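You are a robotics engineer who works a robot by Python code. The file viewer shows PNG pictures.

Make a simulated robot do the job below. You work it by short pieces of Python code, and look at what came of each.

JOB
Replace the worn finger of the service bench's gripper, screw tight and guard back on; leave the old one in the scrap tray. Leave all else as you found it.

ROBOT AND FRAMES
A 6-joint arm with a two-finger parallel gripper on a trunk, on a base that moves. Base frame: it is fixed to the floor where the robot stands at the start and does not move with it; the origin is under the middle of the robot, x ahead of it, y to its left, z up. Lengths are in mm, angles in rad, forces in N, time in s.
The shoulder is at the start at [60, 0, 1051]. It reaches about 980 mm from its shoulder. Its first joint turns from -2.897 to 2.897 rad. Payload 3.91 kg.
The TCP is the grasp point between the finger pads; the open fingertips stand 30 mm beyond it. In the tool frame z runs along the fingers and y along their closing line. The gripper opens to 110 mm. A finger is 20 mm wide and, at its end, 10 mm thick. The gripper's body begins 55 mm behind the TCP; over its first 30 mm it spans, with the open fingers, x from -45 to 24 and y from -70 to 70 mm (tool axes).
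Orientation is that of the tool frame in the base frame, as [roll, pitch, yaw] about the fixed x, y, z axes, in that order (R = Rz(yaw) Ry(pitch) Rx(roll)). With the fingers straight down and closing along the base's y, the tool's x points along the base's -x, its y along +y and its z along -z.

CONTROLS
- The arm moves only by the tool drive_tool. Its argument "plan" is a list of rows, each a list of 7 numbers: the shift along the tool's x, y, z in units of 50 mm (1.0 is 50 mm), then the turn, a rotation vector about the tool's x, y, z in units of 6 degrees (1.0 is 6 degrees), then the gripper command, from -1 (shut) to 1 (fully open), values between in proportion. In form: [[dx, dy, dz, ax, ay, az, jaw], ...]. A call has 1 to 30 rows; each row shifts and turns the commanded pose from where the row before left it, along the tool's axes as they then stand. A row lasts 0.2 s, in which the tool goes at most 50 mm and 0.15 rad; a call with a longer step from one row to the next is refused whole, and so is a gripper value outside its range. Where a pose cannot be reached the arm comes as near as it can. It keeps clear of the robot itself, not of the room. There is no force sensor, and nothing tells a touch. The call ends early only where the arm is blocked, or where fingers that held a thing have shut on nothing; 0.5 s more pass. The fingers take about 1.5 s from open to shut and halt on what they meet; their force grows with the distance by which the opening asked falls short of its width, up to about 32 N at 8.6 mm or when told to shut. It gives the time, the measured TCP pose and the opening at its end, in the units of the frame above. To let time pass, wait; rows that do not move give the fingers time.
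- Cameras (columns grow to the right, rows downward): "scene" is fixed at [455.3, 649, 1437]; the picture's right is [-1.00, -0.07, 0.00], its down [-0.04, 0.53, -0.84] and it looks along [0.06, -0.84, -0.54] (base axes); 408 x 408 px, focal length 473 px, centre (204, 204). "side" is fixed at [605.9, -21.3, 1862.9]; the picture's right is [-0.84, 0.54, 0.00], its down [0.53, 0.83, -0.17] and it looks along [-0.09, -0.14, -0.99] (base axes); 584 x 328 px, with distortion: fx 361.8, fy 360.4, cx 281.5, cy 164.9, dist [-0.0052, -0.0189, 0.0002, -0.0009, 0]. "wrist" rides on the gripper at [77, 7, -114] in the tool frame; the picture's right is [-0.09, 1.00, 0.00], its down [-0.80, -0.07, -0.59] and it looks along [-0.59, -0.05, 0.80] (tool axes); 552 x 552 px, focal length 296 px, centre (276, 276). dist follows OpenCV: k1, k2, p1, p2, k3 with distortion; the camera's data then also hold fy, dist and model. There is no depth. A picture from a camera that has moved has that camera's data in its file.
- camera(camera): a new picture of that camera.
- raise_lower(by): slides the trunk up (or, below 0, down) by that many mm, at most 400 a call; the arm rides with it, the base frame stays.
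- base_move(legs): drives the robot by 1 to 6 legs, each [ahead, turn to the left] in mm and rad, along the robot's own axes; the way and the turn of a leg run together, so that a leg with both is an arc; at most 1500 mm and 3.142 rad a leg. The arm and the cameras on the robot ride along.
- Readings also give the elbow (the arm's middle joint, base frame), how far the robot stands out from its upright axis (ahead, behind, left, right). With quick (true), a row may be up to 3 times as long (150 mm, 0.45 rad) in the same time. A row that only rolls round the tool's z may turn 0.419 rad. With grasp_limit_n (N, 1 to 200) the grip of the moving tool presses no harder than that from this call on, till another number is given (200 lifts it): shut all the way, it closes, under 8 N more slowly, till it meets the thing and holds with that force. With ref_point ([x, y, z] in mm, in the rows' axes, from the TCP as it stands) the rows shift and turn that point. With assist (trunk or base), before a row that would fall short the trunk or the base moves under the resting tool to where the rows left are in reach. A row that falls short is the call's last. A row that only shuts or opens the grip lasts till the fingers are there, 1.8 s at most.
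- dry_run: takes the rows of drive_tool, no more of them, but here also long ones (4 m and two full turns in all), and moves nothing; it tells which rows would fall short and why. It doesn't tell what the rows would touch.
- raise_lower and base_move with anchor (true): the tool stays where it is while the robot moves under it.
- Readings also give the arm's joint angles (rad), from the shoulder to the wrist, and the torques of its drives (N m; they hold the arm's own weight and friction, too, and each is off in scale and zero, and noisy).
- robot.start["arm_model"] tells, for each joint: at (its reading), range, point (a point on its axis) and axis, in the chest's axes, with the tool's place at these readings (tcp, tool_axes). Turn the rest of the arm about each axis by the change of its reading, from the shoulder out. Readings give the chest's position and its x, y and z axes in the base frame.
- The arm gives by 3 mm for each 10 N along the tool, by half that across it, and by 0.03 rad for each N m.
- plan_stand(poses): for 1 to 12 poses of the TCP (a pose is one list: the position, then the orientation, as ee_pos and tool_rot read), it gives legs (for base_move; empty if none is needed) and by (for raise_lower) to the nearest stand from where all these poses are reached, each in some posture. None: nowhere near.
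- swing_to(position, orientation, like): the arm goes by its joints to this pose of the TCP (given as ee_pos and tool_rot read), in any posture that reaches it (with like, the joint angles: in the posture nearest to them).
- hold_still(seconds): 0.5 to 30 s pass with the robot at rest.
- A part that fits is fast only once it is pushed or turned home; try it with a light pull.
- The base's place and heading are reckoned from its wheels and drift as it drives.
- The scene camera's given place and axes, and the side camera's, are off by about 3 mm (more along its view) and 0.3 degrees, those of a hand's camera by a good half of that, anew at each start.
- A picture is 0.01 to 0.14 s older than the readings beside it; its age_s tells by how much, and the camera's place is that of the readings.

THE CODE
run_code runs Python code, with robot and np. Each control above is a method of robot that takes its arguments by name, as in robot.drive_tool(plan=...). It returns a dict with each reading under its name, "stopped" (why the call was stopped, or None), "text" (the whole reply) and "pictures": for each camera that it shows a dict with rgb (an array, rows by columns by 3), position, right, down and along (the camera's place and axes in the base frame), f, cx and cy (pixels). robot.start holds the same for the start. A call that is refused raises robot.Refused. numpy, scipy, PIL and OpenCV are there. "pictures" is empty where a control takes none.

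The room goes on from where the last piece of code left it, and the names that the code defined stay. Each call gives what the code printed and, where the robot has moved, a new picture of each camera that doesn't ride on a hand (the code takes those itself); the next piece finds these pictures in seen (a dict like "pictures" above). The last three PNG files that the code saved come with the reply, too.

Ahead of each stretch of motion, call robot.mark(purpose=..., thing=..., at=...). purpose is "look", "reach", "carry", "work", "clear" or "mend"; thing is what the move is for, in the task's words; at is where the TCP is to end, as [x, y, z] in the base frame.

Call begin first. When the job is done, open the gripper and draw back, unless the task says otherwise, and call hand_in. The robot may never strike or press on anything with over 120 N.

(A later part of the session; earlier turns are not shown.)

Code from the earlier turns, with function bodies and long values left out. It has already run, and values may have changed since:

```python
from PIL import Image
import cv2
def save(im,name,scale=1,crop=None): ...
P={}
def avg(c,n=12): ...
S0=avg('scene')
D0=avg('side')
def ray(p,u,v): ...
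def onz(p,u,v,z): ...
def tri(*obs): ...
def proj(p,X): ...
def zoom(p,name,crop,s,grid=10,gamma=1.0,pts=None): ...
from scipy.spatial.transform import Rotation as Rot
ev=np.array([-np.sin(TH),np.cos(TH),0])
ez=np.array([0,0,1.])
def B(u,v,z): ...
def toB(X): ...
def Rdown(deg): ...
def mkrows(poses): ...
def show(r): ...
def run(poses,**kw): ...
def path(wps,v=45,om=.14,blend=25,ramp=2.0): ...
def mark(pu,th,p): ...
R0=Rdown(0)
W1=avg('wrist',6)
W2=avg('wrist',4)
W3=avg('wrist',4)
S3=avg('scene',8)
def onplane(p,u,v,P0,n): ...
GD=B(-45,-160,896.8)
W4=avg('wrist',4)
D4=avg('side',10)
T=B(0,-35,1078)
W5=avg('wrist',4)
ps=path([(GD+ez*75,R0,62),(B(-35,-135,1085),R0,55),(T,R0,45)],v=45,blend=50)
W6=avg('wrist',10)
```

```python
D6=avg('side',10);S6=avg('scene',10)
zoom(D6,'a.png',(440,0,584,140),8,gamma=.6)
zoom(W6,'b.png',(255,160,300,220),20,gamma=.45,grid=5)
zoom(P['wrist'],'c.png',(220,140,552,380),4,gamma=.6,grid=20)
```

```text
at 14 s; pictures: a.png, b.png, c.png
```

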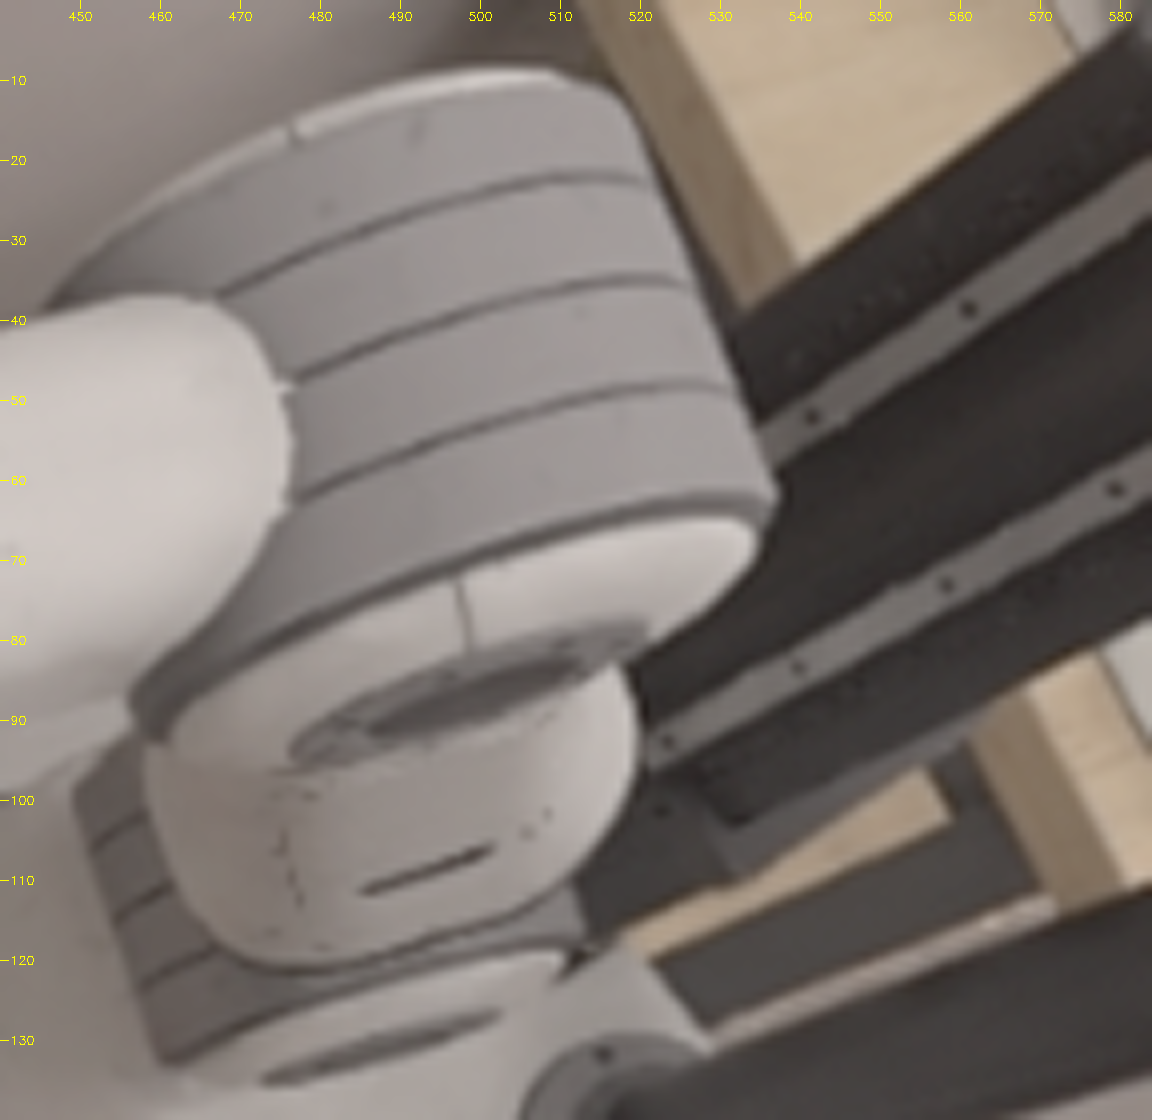

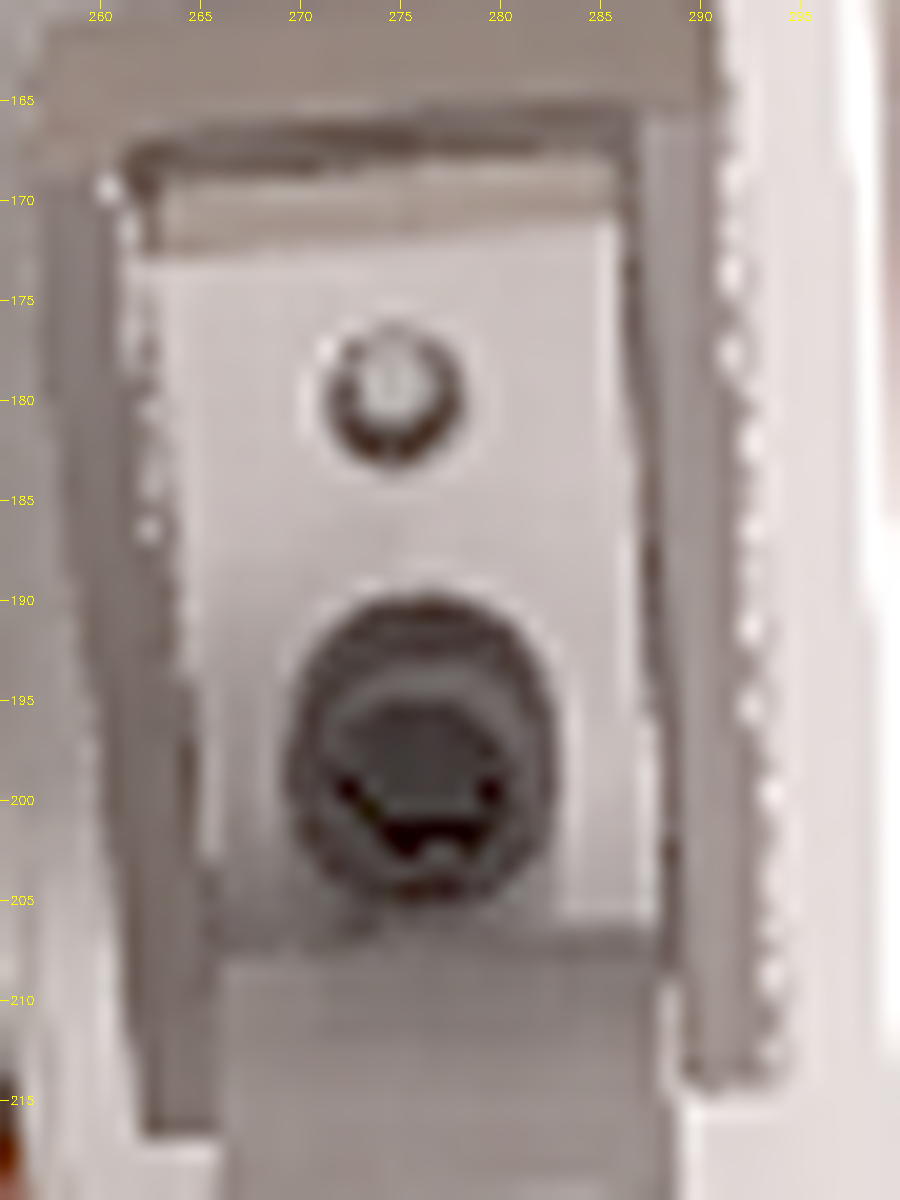

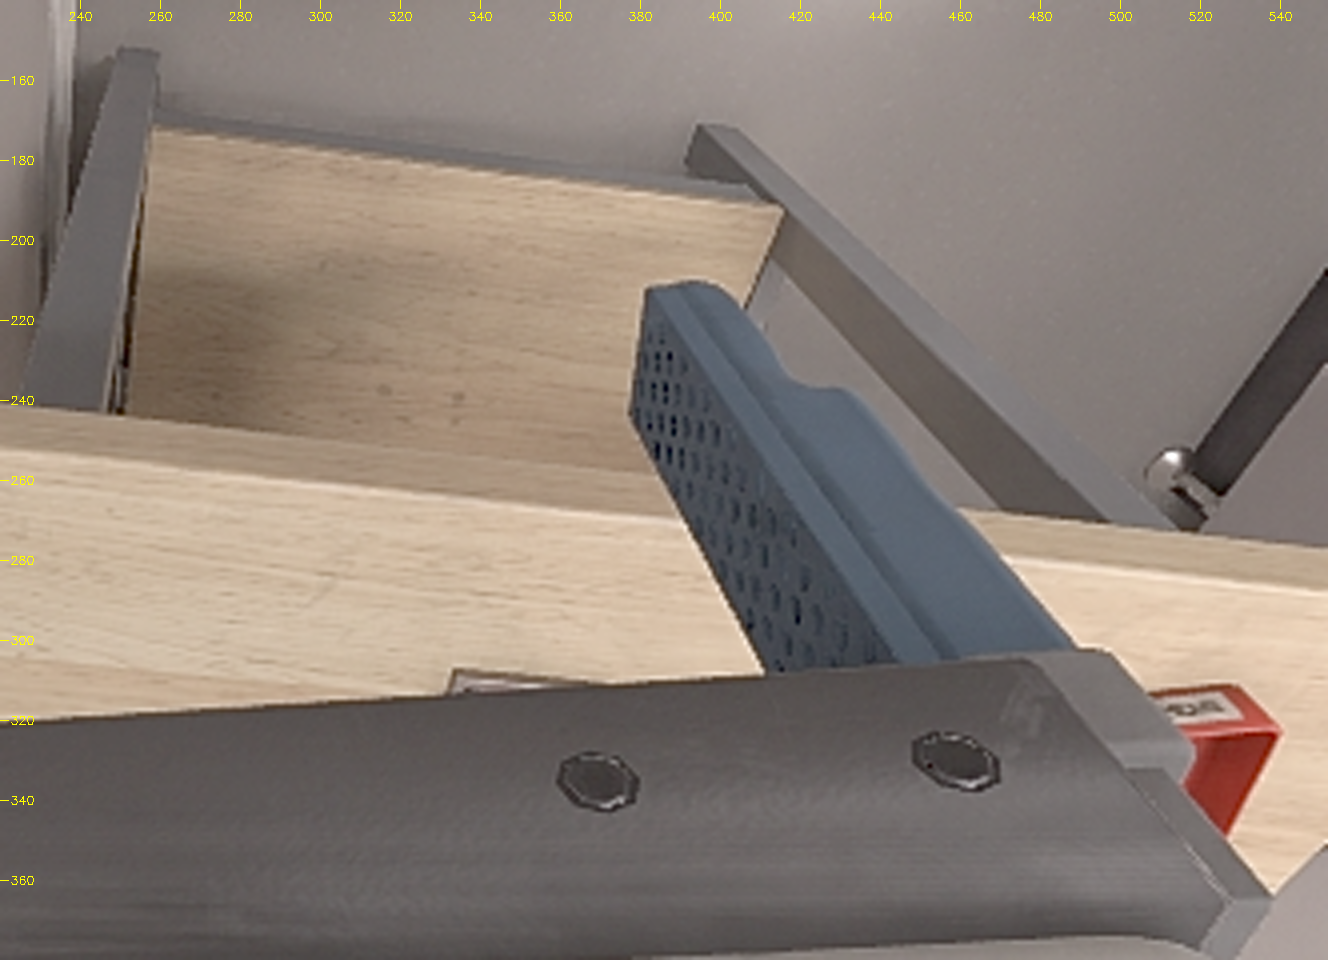

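```python
def Rtilt(d,alpha):
    d=np.array([d[0],d[1],0.]);d/=np.linalg.norm(d);a=np.radians(alpha)
    z=-ez*np.cos(a)+d*np.sin(a); x=d*np.cos(a)+ez*np.sin(a)
    return Rot.from_matrix(np.c_[x,np.cross(z,x),z])
RK=Rtilt((.6,-.8),35)
T=np.array([760,140,1020.])
Rm=R0*Rot.from_rotvec((R0.inv()*RK).as_rotvec()*.3)
ps=path([(B(35,65,1092),Rm,40),(T,RK,24)],v=45,blend=60)
print(len(ps),robot.dry_run(plan=mkrows(ps))['text'])
mark('reach','hex key',[885,125,885])
r=run(ps)
W7=avg('wrist',8); zoom(W7,'a.png',(0,0,552,400),2,grid=50,gamma=.7)
```

```text
11 every row is in reach
t 16.6 stopped None uvz [ 114.52  319.24 1020.7 ] cmd [ 115.02  319.76 1020.  ] roterr deg [ 0.32 -0.34  0.08] w 23.4
   q [-0.354, 0.805, 0.0, 1.171, -0.667, 1.072, -1.56] tau [0.28, -25.64, 0.13, -8.91, -0.57, -0.07, 0.03]
at 17 s; pictures: scene, side, a.png
```

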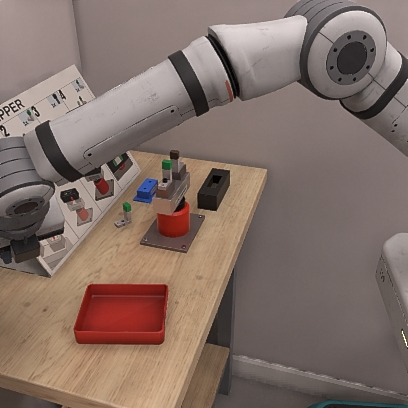

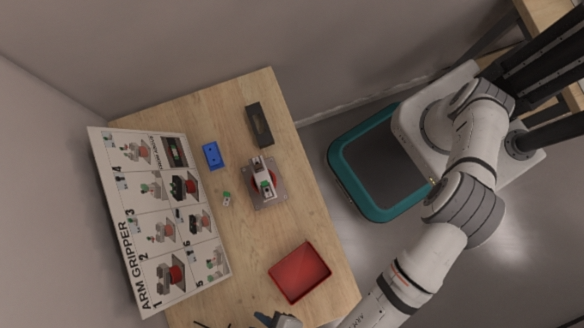

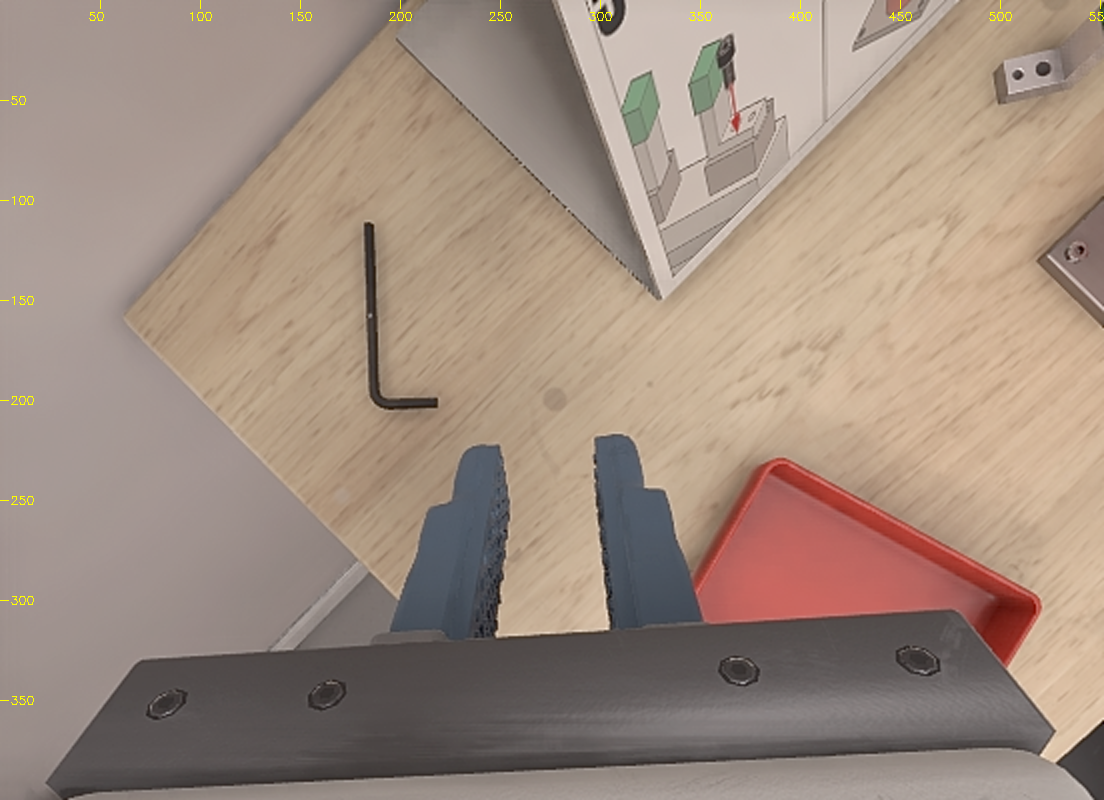

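```python
zoom(W7,'a.png',(160,100,240,220),10,gamma=.55)
zoom(W7,'b.png',(190,205,360,325),7,gamma=.55)
zoom(W7,'c.png',(480,0,552,70),14,gamma=.7)
print(W7['position'],W7['along'])
for uv in [(184.5,111.5),(187.3,201.7),(219,201.3),(62,160),(332,149)]: print(uv,onz(W7,*uv,861))
print(tri((W7,184.5,111.5),(D0,193.5,321.5)),tri((W7,219,201.3),(D0,230.6,323.4)))
print('knot',tri((W7,277.5,199.5),(D0,240,301.3),(S0,26.5,304.5)),tri((W7,325,192),(D0,253.3,297.2),(S0,44.8,310)))
```

```text
[ 752.1  135.5 1157.7] [ 0.03  0.06 -1.  ]
(184.5, 111.5) [926.43  64.33 861.  ]
(187.3, 201.7) [876.39 138.68 861.  ]
(219, 201.3) [849.09 121.11 861.  ]
(62, 160) [1010.51  172.39  861.  ]
(332, 149) [781.36  18.79 861.  ]
(array([935.6,  61.2, 846.4]), [0.7, 0.7]) (array([857.8, 120. , 835.6]), [0.5, 0.5])
knot (array([801.3,  85. , 859.4]), [3.2, 2.5, 1.2]) (array([766.6,  79.9, 860.6]), [22.0, 12.9, 11.1])
at 17 s; pictures: a.png, b.png, c.png
```

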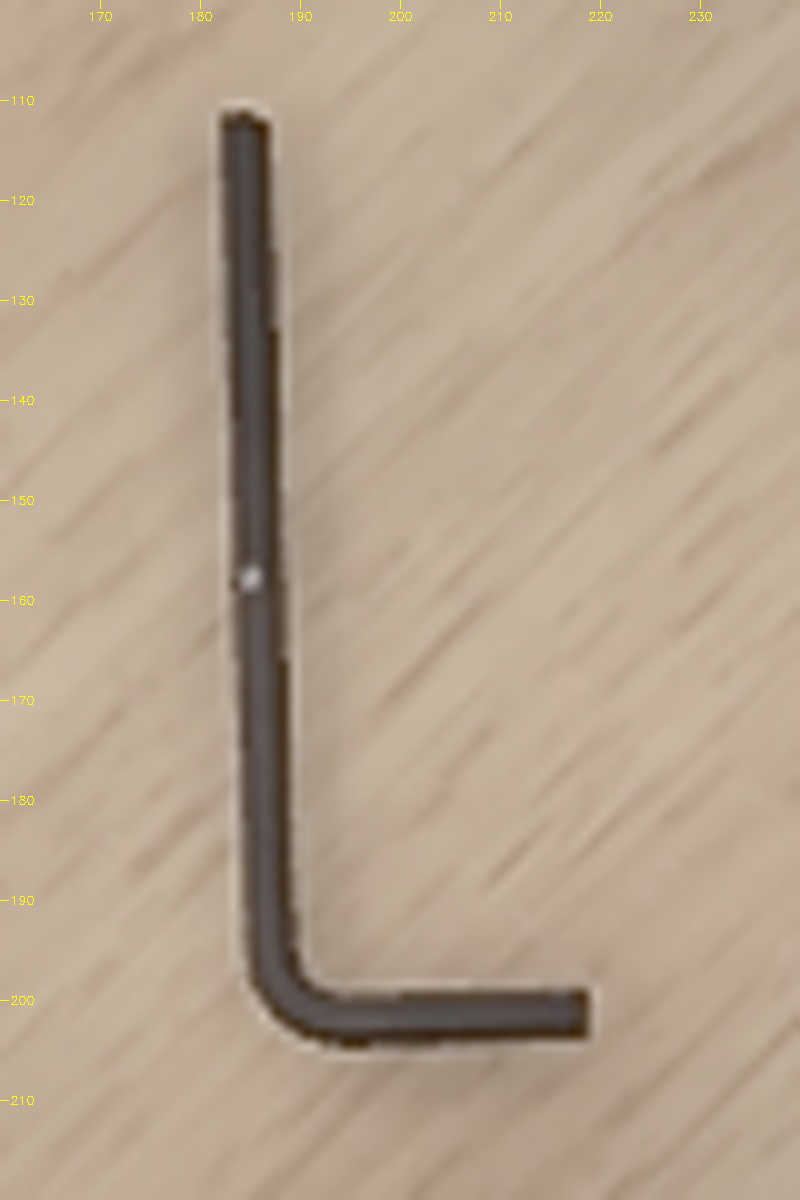

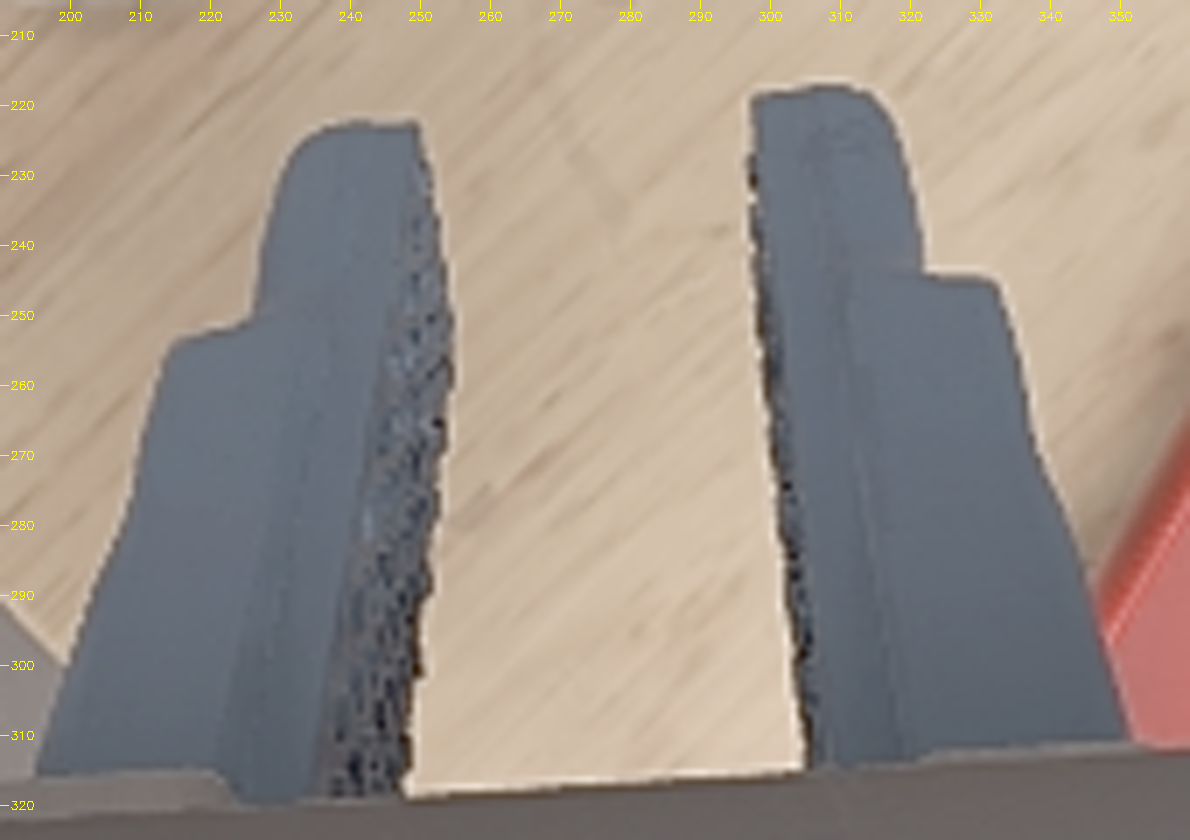

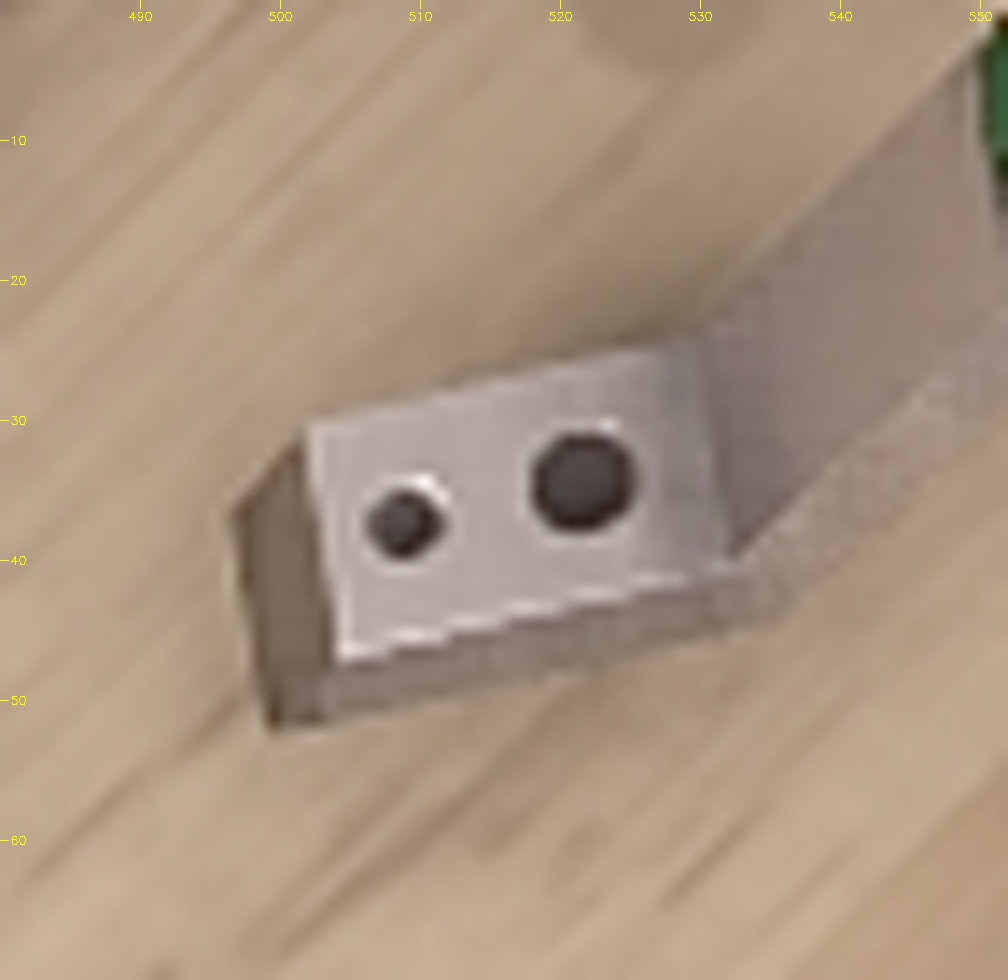

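```python
g=W7['rgb'].astype(float)[:,:,0]
for rows in [(120,150),(165,190)]:
    a=g[rows[0]:rows[1],172:200]; bg=(a[:,:4].mean(1)+a[:,-4:].mean(1))/2
    print(((bg[:,None]-a).sum(1)/(bg-np.sort(a,1)[:,:4].mean(1))).mean())
print(g[130:150:3,179:192].astype(int)); print(g[196:208,200:218:3].T.astype(int))
print('mm/px',(np.array([900,100,861])-W7['position'])@W7['along']/W7['f'])
print('screw2',toB(tri((S3,165,179.6),(D4,266.8,190))[0]))
for z in (994,996,998):
    print(z,[toB(onz(W6,*uv,z)) for uv in [(276.1,199),(269.5,199),(282.7,199),(271.7,199),(280.2,199)]])
print([toB(onz(W6,*uv,991)) for uv in [(266,207.8),(288,206.3),(263,173),(286,171),(274.7,179.8)]])
for z in (760,860): print([toB(onz(D6,*uv,z)) for uv in [(522,0),(540,33),(569,86),(581,111),(572,0),(575,6),(577,80),(584,95)]])
zoom(W7,'a.png',(300,5,410,125),9,gamma=.6)
Image.fromarray(np.hstack([cv2.resize((255*(d['rgb'][0:135,470:584]/255)**.7).astype(np.uint8),None,fx=5,fy=5,interpolation=cv2.INTER_CUBIC) for d in (D0,D4,avg('side',8))])).save('b.png')
```

```text
6.860317061106569
6.577285454361703
[[132 127 129  79  27  31  33  22  57 131 126 122 120]
 [135 135 137  80  26  31  33  23  28 123 115 122 128]
 [138 134 138  98  29  30  34  25  29 128 121 126 124]
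 [138 132 129 121  31  30  33  24  28 128 116 124 127]
 [133 131 133 123  46  30  33  24  27 113 119 127 134]
 [140 138 137 135  46  32  37  27  28 119 127 130 133]
 [141 136 133 132  47  33  38  28  30 121 125 127 122]]
[[138 133 141  46  33  36  37  18  51 107 108 118]
 [134 127 137  44  33  35  34  15  53 123 117 114]
 [129 130 137  45  33  35  31  17  73 118 112 111]
 [134 123 119  44  33  36  30  19  82 106 100 111]
 [130 130 128  41  31  35  27  22  97 117 116 118]
 [135 133 114  47  29  33  25  25 117 122 118 116]]
mm/px 1.006084908845375
screw2 [   0.53   33.91 1001.1 ]
994 [array([ -0.92, -31.83, 994.  ]), array([  3.7 , -32.23, 994.  ]), array([ -5.54, -31.43, 994.  ]), array([  2.16, -32.1 , 994.  ]), array([ -3.79, -31.58, 994.  ])]
996 [array([ -0.98, -32.63, 996.  ]), array([  3.59, -33.03, 996.  ]), array([ -5.56, -32.23, 996.  ]), array([  2.06, -32.9 , 996.  ]), array([ -3.82, -32.38, 996.  ])]
998 [array([ -1.05, -33.43, 998.  ]), array([  3.48, -33.82, 998.  ]), array([ -5.57, -33.03, 998.  ]), array([  1.97, -33.69, 998.  ]), array([ -3.86, -33.18, 998.  ])]
[array([  7.05, -24.63, 991.  ]), array([ -8.94, -24.39, 991.  ]), array([  6.43, -49.66, 991.  ]), array([ -9.15, -49.65, 991.  ]), array([ -1.05, -44.39, 991.  ])]
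[array([-1034.82,  -303.97,   760.  ]), array([-1035.7 ,  -173.04,   760.  ]), array([-1038.94,    28.23,   760.  ]), array([-1035.78,   117.86,   760.  ]), array([-1205.1 ,  -246.78,   760.  ]), array([-1203.8 ,  -222.92,   760.  ]), array([-1075.14,    18.86,   760.  ]), array([-1072.28,    72.97,   760.  ])]
[array([-941.07, -264.7 ,  860.  ]), array([-941.87, -145.64,  860.  ]), array([-944.82,   37.38,  860.  ]), array([-941.94,  118.88,  860.  ]), array([-1095.91,  -212.7 ,   860.  ]), array([-1094.73,  -191.  ,   860.  ]), array([-977.74,   28.86,  860.  ]), array([-975.14,   78.06,  860.  ])]
at 17 s; pictures: a.png, b.png
```

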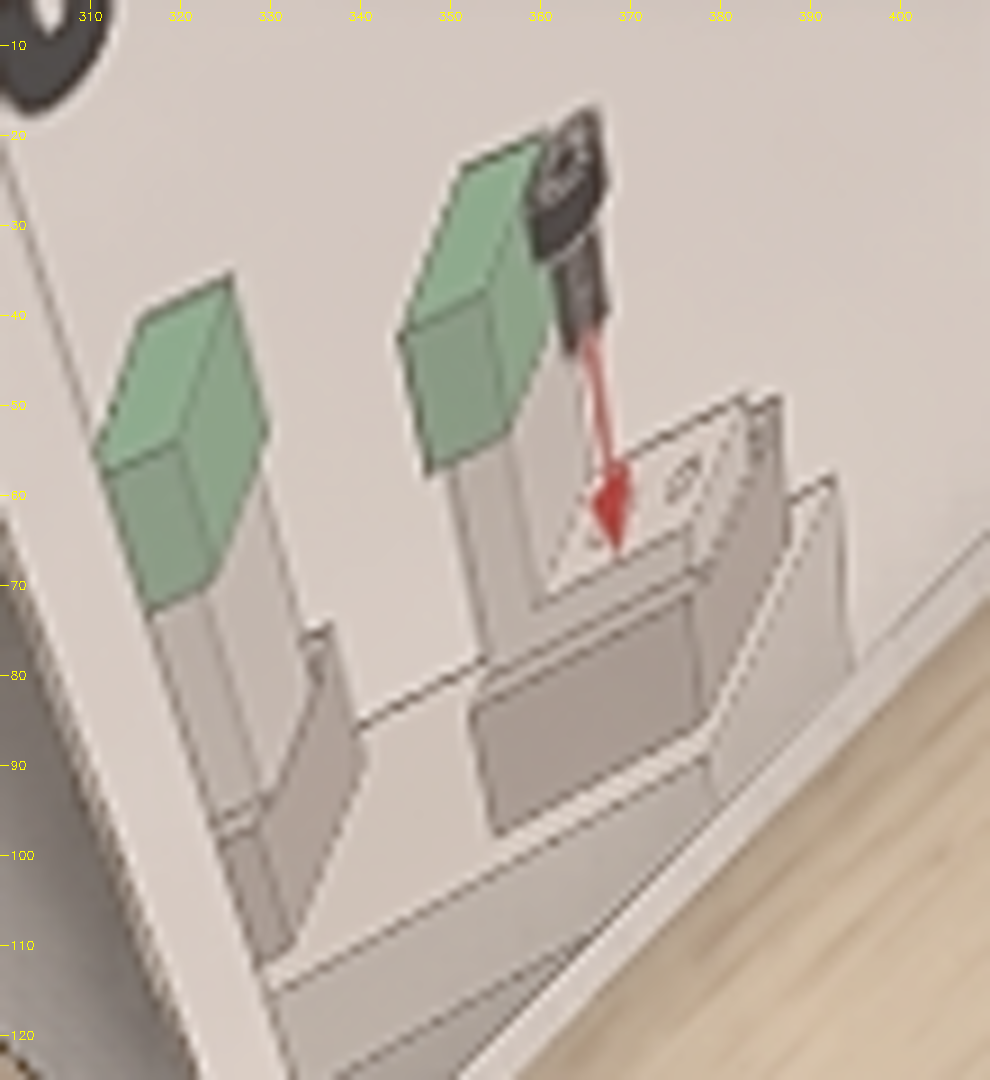

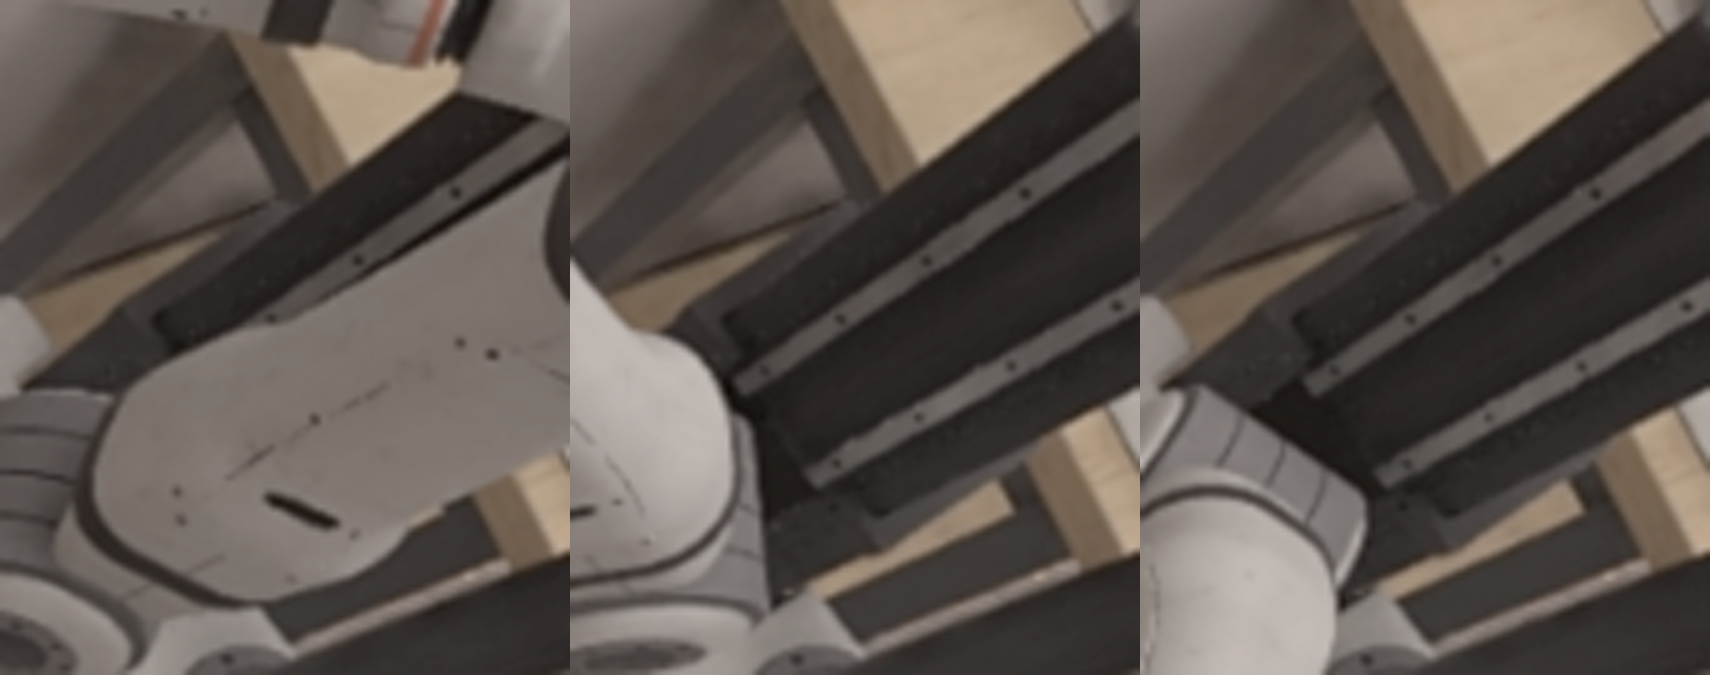

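```python
print('mast',onz(D0,516,142,880),'shoulder',onz(D0,447,127,880))
for z in (300,400,880): print('col',z,onz(D4,503,65,z),onz(D4,533,103,z))
print('chest',[onz(D0,*uv,880).round(0) for uv in [(398,110),(472,60),(547,153),(470,202)]])
print('base',[onz(D0,*uv,250).round(0) for uv in [(328,152),(378,222),(398,104),(434,192)]])
for a in [(387,305),(411,302)]: print(tri((P['wrist'],513,257),(W3,*a)))
print('bar',[onz(D0,*uv,50).round(0) for uv in [(555,328),(584,317)]],[onz(W3,*uv,50).round(0) for uv in [(480,305),(550,300)]],[onz(P['wrist'],*uv,50).round(0) for uv in [(513,257),(552,220)]])
print('t2',[B(*x) for x in [(-942,-320,860),(-942,170,860),(-976,50,860),(-1095,-200,860)]])
print('t2 leg',[onz(D4,*uv,z).round(0) for uv,z in [((572,114),820),((527,130),500),((527,130),650)]])
zoom(W3,'a.png',(340,260,552,330),6,gamma=.7)
zoom(W1,'b.png',(340,260,552,330),6,gamma=.7)
zoom(avg('side',6),'c.png',(300,0,584,328),4,gamma=.7,grid=20)
```

```text
mast [-75.95 135.27 880.  ] shoulder [ 62.79  -4.82 880.  ]
col 300 [-661.17  -92.59  300.  ] [-661.96  127.25  300.  ]
col 400 [-580.1   -88.02  400.  ] [-580.84  117.75  400.  ]
col 880 [-190.95  -66.13  880.  ] [-191.45   72.13  880.  ]
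chest [array([ 150., -120.,  880.]), array([-123., -127.,  880.]), array([-131.,  208.,  880.]), array([138., 198., 880.])]
base [array([ 245., -193.,  250.]), array([235., 189., 250.]), array([-159., -207.,  250.]), array([-53., 216., 250.])]
(array([473.8, 144.7, 813.3]), [21.4, 21.4])
(array([446.2, 110.9, 851.2]), [21.3, 21.3])
bar [array([-239., 1093.,   50.]), array([-393., 1136.,   50.])] [array([-154., 1096.,   50.]), array([-497., 1167.,   50.])] [array([1015.,  796.,   50.]), array([829., 893.,  50.])]
t2 [array([-409.74, -257.85,  860.  ]), array([-304.52,  220.71,  860.  ]), array([-363.5 ,  110.82,  860.  ]), array([-533.4, -107.8,  860. ])]
t2 leg [array([-321.,  170.,  820.]), array([-408.,  182.,  500.]), array([-296.,  159.,  650.])]
at 17 s; pictures: a.png, b.png, c.png
```

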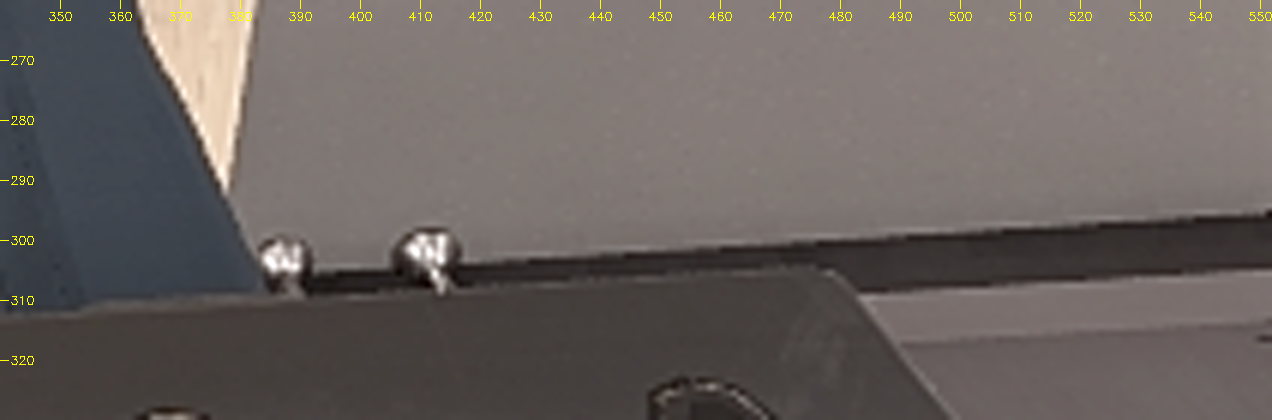

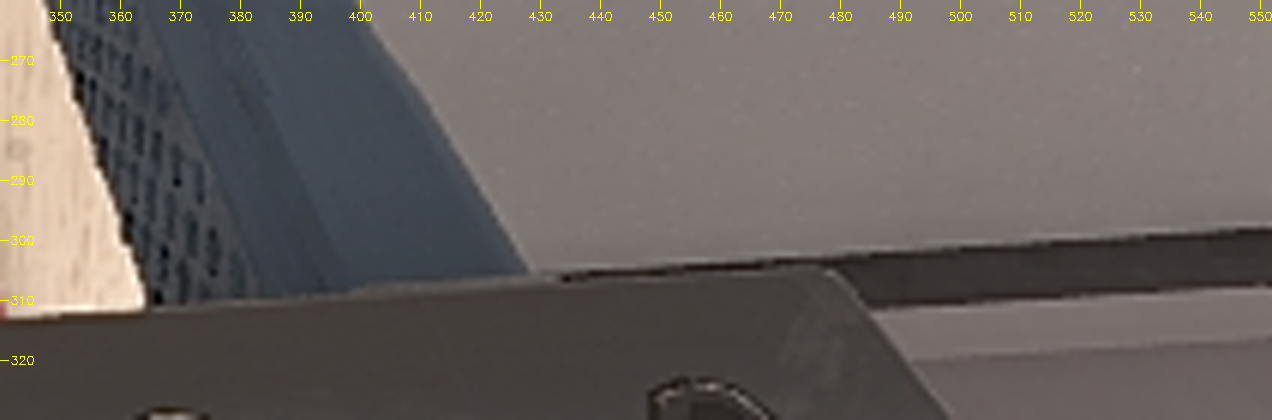

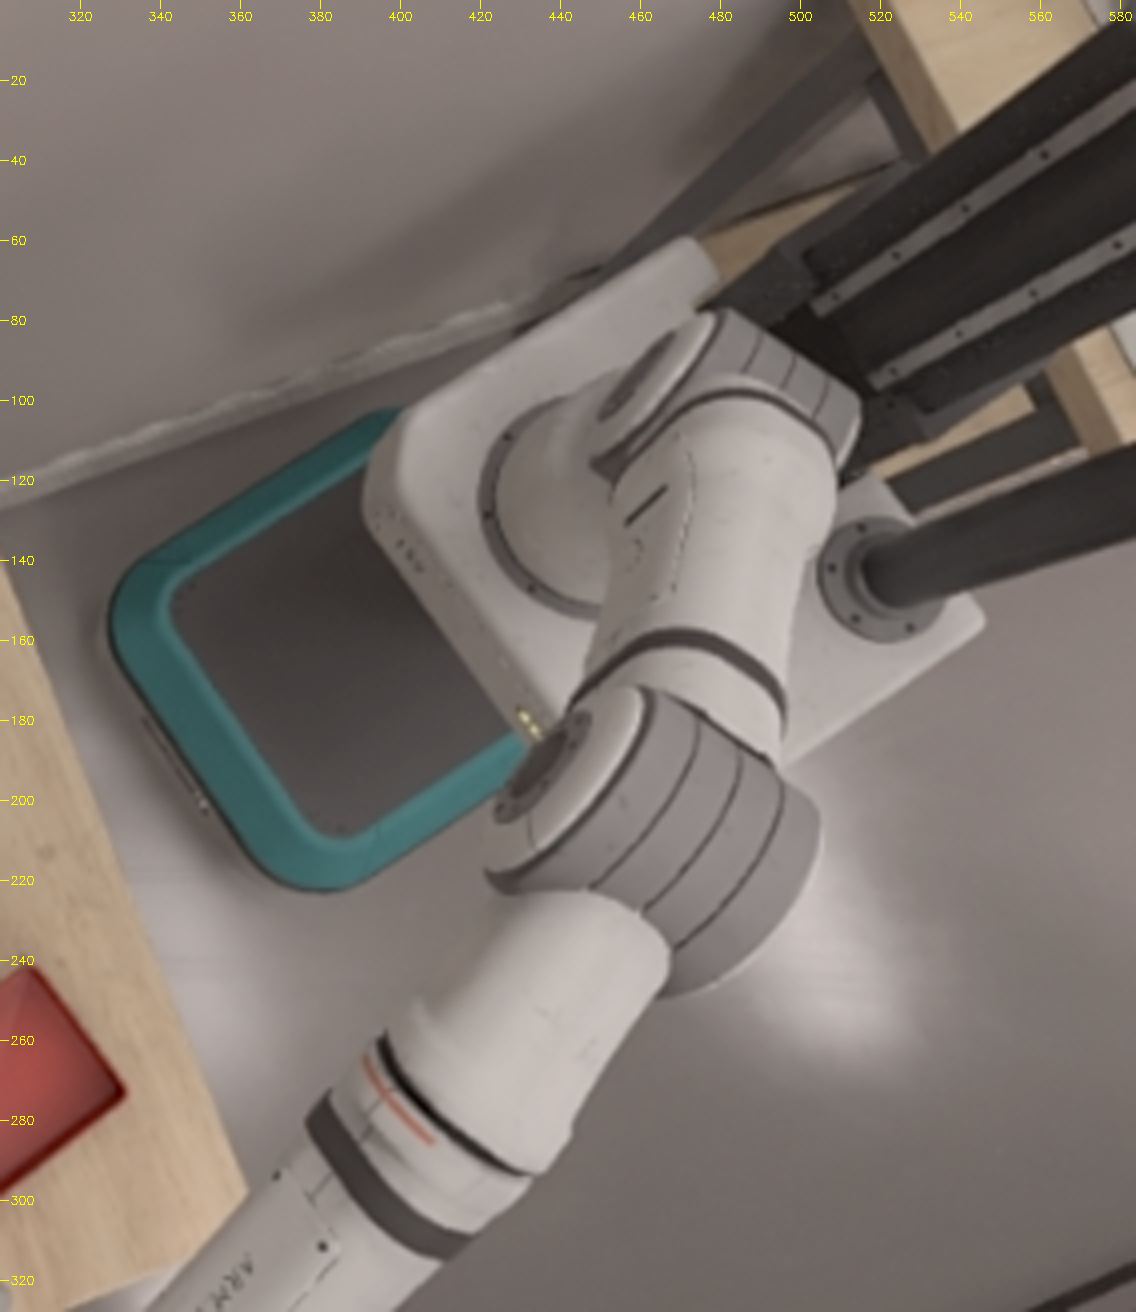

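```python
AM=robot.start['arm_model']
def fk(q,chest=np.array([-.4,.5,1050.4]),Rc=np.eye(3)):
    M=np.eye(4)
    for i in range(7):
        a=np.array(AM['axis'][i],float)
        if np.linalg.norm(a)<.5: continue
        Ri=Rot.from_rotvec(a/np.linalg.norm(a)*(q[i]-AM['at'][i])).as_matrix();p=np.array(AM['point'][i])
        T=np.eye(4);T[:3,:3]=Ri;T[:3,3]=p-Ri@p;M=M@T
    return chest+Rc@(M[:3,:3]@AM['tcp']+M[:3,3]),Rot.from_matrix(Rc@M[:3,:3]@np.array(AM['tool_axes']).T)
from scipy.optimize import least_squares
def ik(p,R,q0,**kw):
    def f(x):
        q=np.insert(x,2,0);a,b=fk(q,**kw);return np.r_[(a-p)/300,(b.inv()*R).as_rotvec()]
    s=least_squares(f,np.delete(np.array(q0,float),2));return np.insert(s.x,2,0),s.cost
print(fk(r['joint angles'])[0],r['ee_pos'])
cam=np.array([70,520,1330.]);t=np.array([-580,0,880.])-cam;t/=np.linalg.norm(t)
want=np.array([-.28,.1,.95]);want/=np.linalg.norm(want)
for pre in (0,-40,-80,30):
    Rb=Rot.from_rotvec(ez*np.radians(pre))*RK
    a=Rb.apply(want);ax=np.cross(a,t);RL=Rot.from_rotvec(ax/np.linalg.norm(ax)*np.arccos(a@t))*Rb
    TL=cam-RL.apply([77,7,-114])
    ps=path([(np.array([430,400,1200.]),RK*Rot.from_rotvec((RK.inv()*RL).as_rotvec()*.5),24),(TL,RL,24)],v=47,blend=200)
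    q=r['joint angles']
    for p_,R_,_ in ps: q,c=ik(p_,R_,q)
    print(pre,TL,RL.as_matrix().T.round(2).tolist(),len(ps),q,c,robot.dry_run(plan=mkrows(ps))['text'])
```

```text
[ 758.39  140.   1020.84] [759.4, 139.6, 1020.7]
0 [ -30.67  485.37 1242.59] [[0.68, -0.64, 0.35], [-0.57, -0.16, 0.8], [-0.46, -0.75, -0.48]] 22 [-1.56  0.63  0.    1.07  0.67  2.32 -0.38] 7.586253897064921e-31 would fall short: row 11, 12, 13, 14, 15, 16, 18, 21 (row 11: joint 5 at its end (1 is at the shoulder); short by 24.0 mm and 0.035 rad; no clear posture reaches the last pose from here; it does with the tool turned by [0.297, 0.087, -0.419] rad about the base axes; with assist the robot looks for a place from which the rows are in reach)
-40 [ -10.57  471.85 1229.19] [[0.31, -0.55, 0.78], [-0.78, 0.33, 0.54], [-0.55, -0.77, -0.32]] 21 [-1.5   0.62  0.    1.21  0.76  2.34  0.18] 4.936053878884163e-29 would fall short: row 10, 11, 12, 13, 14, 15, 16, 18 (row 10: joint 5 at its end (1 is at the shoulder); short by 36.0 mm and 0.052 rad; no clear posture reaches the last pose from here; it does with the tool turned by [0.175, 0.087, -0.489] rad about the base axes; with assist the robot looks for a place from which the rows are in reach)
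-80 [   5.67  451.4  1229.36] [[-0.08, -0.22, 0.97], [-0.74, 0.67, 0.09], [-0.67, -0.71, -0.22]] 21 [-1.43  0.56  0.    1.38  0.86  2.3   0.72] 2.238997669446398e-28 would fall short: row 9, 10, 11, 12, 13, 14, 15, 16, 17, 18, 19 (row 9: joint 5 at its end (1 is at the shoulder); short by 12.0 mm and 0.035 rad; no clear posture reaches the last pose from here; it does with the base 300.0 mm ahead and 0.0 to the left; it does with the tool turned by [0.035, 0.122, -0.506] rad about the base axes; with assist the robot looks for a place from which the rows are in reach)
30 [ -44.51  486.67 1261.08] [[0.86, -0.5, -0.07], [-0.26, -0.55, 0.8], [-0.44, -0.67, -0.6]] 22 [-1.59  0.58  0.    1.03  0.62  2.25 -0.84] 1.4586969123511936e-29 would fall short: row 12, 13, 14, 15, 16, 18 (row 12: joint 5 at its end (1 is at the shoulder); short by 21.0 mm and 0.035 rad; no clear posture reaches the last pose from here; it does with the tool turned by [0.209, 0.017, -0.157] rad about the base axes; with assist the robot looks for a place from which the rows are in reach)
at 17 s; pictures: scene, side
```

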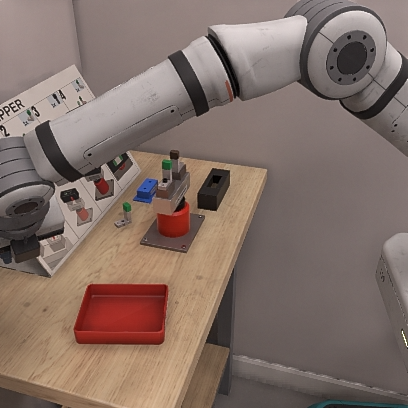

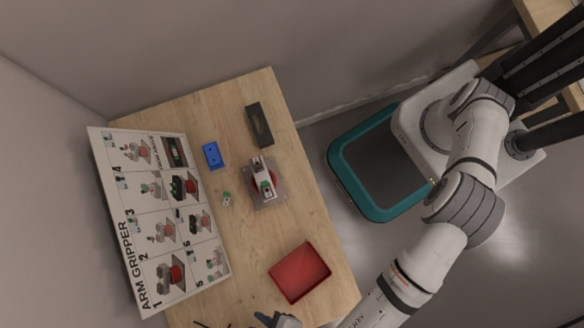

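```python
from scipy.optimize import minimize
R_=Rot.from_euler('xyz',robot.start['tool_rot'])
CAMR=R_.inv().apply(np.array([P['wrist'][k] for k in('right','down','along')])); CAMP=np.array([77.2,6.7,-113.9]); print(CAMR)
def camat(p,R):
    a=R.apply(CAMR);return dict(position=p+R.apply(CAMP),right=a[0],down=a[1],along=a[2],f=296.2,cx=276,cy=276)
pts=np.array([B(u,v,z) for u in(-942,-1350) for v in(-300,170) for z in (860,980)])
q0=np.array(r['joint angles'])
def cost(x):
    q=np.insert(x,2,0);p,R=fk(q);c=camat(p,R);X=pts-c['position'];X/=np.linalg.norm(X,axis=1)[:,None]
    a,b,d=X@c['right'],X@c['down'],X@c['along'];h=lambda v:(np.maximum(v,0)**2).sum()
    e=h(a-.88*d)+h(-a-.88*d)+h(-b-.88*d)+h(b+.2*d)
    return ((q-q0)**2*[2,1,0,1,.5,.5,.3]).sum()+400*e+h(c['position'][0]-150)/500+h(450-c['position'][1])/500+h(1230-c['position'][2])/500+300*h(q[5]-1.85)+h(np.linalg.norm(p[:2]-[60,0])-580)/500
best=sorted([minimize(cost,np.delete(q0,2)+np.random.RandomState(i).randn(6)*.5) for i in range(6)],key=lambda s:s.fun)
for s in best: print(s.fun,s.x)
qL=np.insert(best[0].x,2,0);pL,RL=fk(qL);print(pL,RL.as_matrix().T,camat(pL,RL)['position'],proj(camat(pL,RL),pts))
wps=[(*fk(q0+(qL-q0)*s),24) for s in (.25,.5,.75,1)]
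for p_,R_,_ in wps: print(p_,p_-R_.apply([0,0,205]))
ps=path(wps,v=47,blend=100);print(len(ps),robot.dry_run(plan=mkrows(ps))['text'])
```

```text
[[-0.09  1.   -0.  ]
 [-0.8  -0.07 -0.6 ]
 [-0.59 -0.05  0.8 ]]
3.5738591765690595 [-1.4   0.51  1.26  0.74  1.82 -1.88]
3.573859176569633 [-1.4   0.51  1.26  0.74  1.82 -1.88]
3.5738591765702523 [-1.4   0.51  1.26  0.74  1.82 -1.88]
3.5738591765717675 [-1.4   0.51  1.26  0.74  1.82 -1.88]
4.69166314629937 [-1.2   0.48  1.78  0.93  1.85  0.43]
45.2439820251239 [-1.17 -4.5  -1.45 -4.28  1.89 -1.18]
[  17.76  535.5  1211.29] [[ 0.67  0.03 -0.74]
 [ 0.22 -0.96  0.15]
 [-0.71 -0.26 -0.66]] [ 151.76  561.47 1229.88] [[522.02  94.39]
 [536.86 139.82]
 [371.95  76.14]
 [388.61 136.69]
 [398.77 175.03]
 [407.2  205.69]
 [285.48 180.19]
 [294.17 217.06]]
[ 625.74  326.02 1034.81] [ 594.93  378.46 1230.58]
[ 440.22  467.94 1068.7 ] [ 468.67  490.85 1270.42]
[ 225.59  541.36 1128.25] [ 320.33  562.31 1308.83]
[  17.76  535.5  1211.29] [ 162.94  589.28 1345.66]
22 every row is in reach
at 17 s; pictures: scene, side
```

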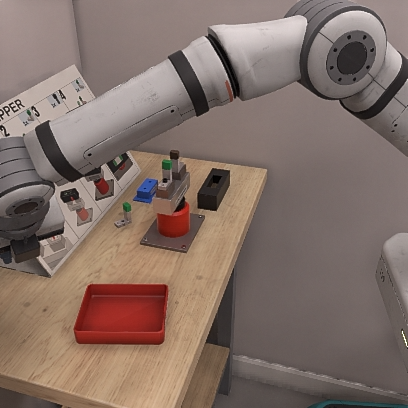

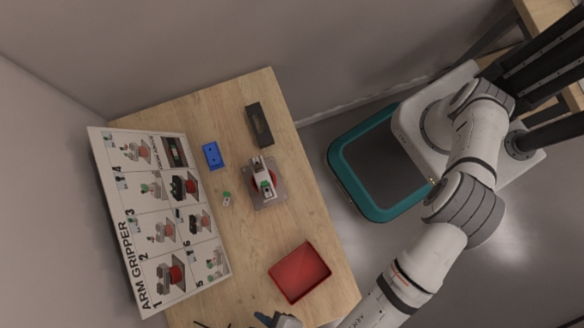

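```python
w2=[]
for (p_,R_,w_),k in zip(wps,(40,70,50,0)):
    d=p_-[60,0,p_[2]];w2.append((p_-d/np.linalg.norm(d)*k,R_,w_))
ps=path(w2,v=48,blend=100);t=robot.dry_run(plan=mkrows(ps))['text'];print(len(ps),t)
if t.startswith('every'):
    mark('look','tool for the screw',pL)
    r=run(ps)
    W8=avg('wrist',8); zoom(W8,'a.png',(0,0,552,400),2,grid=50,gamma=.7); zoom(W8,'b.png',(260,30,552,260),5,grid=20,gamma=.7)
```

```text
21 every row is in reach
t 21.2 stopped None uvz [-697.69  543.97 1214.4 ] cmd [-694.84  546.65 1211.29] roterr deg [0.   0.26 0.03] w 23.4
   q [-1.403, 0.501, 0.0, 1.267, 0.737, 1.813, -1.871] tau [-0.17, -19.09, 0.17, -8.85, 0.85, 0.52, -0.03]
at 21 s; pictures: scene, side, a.png, b.png
```

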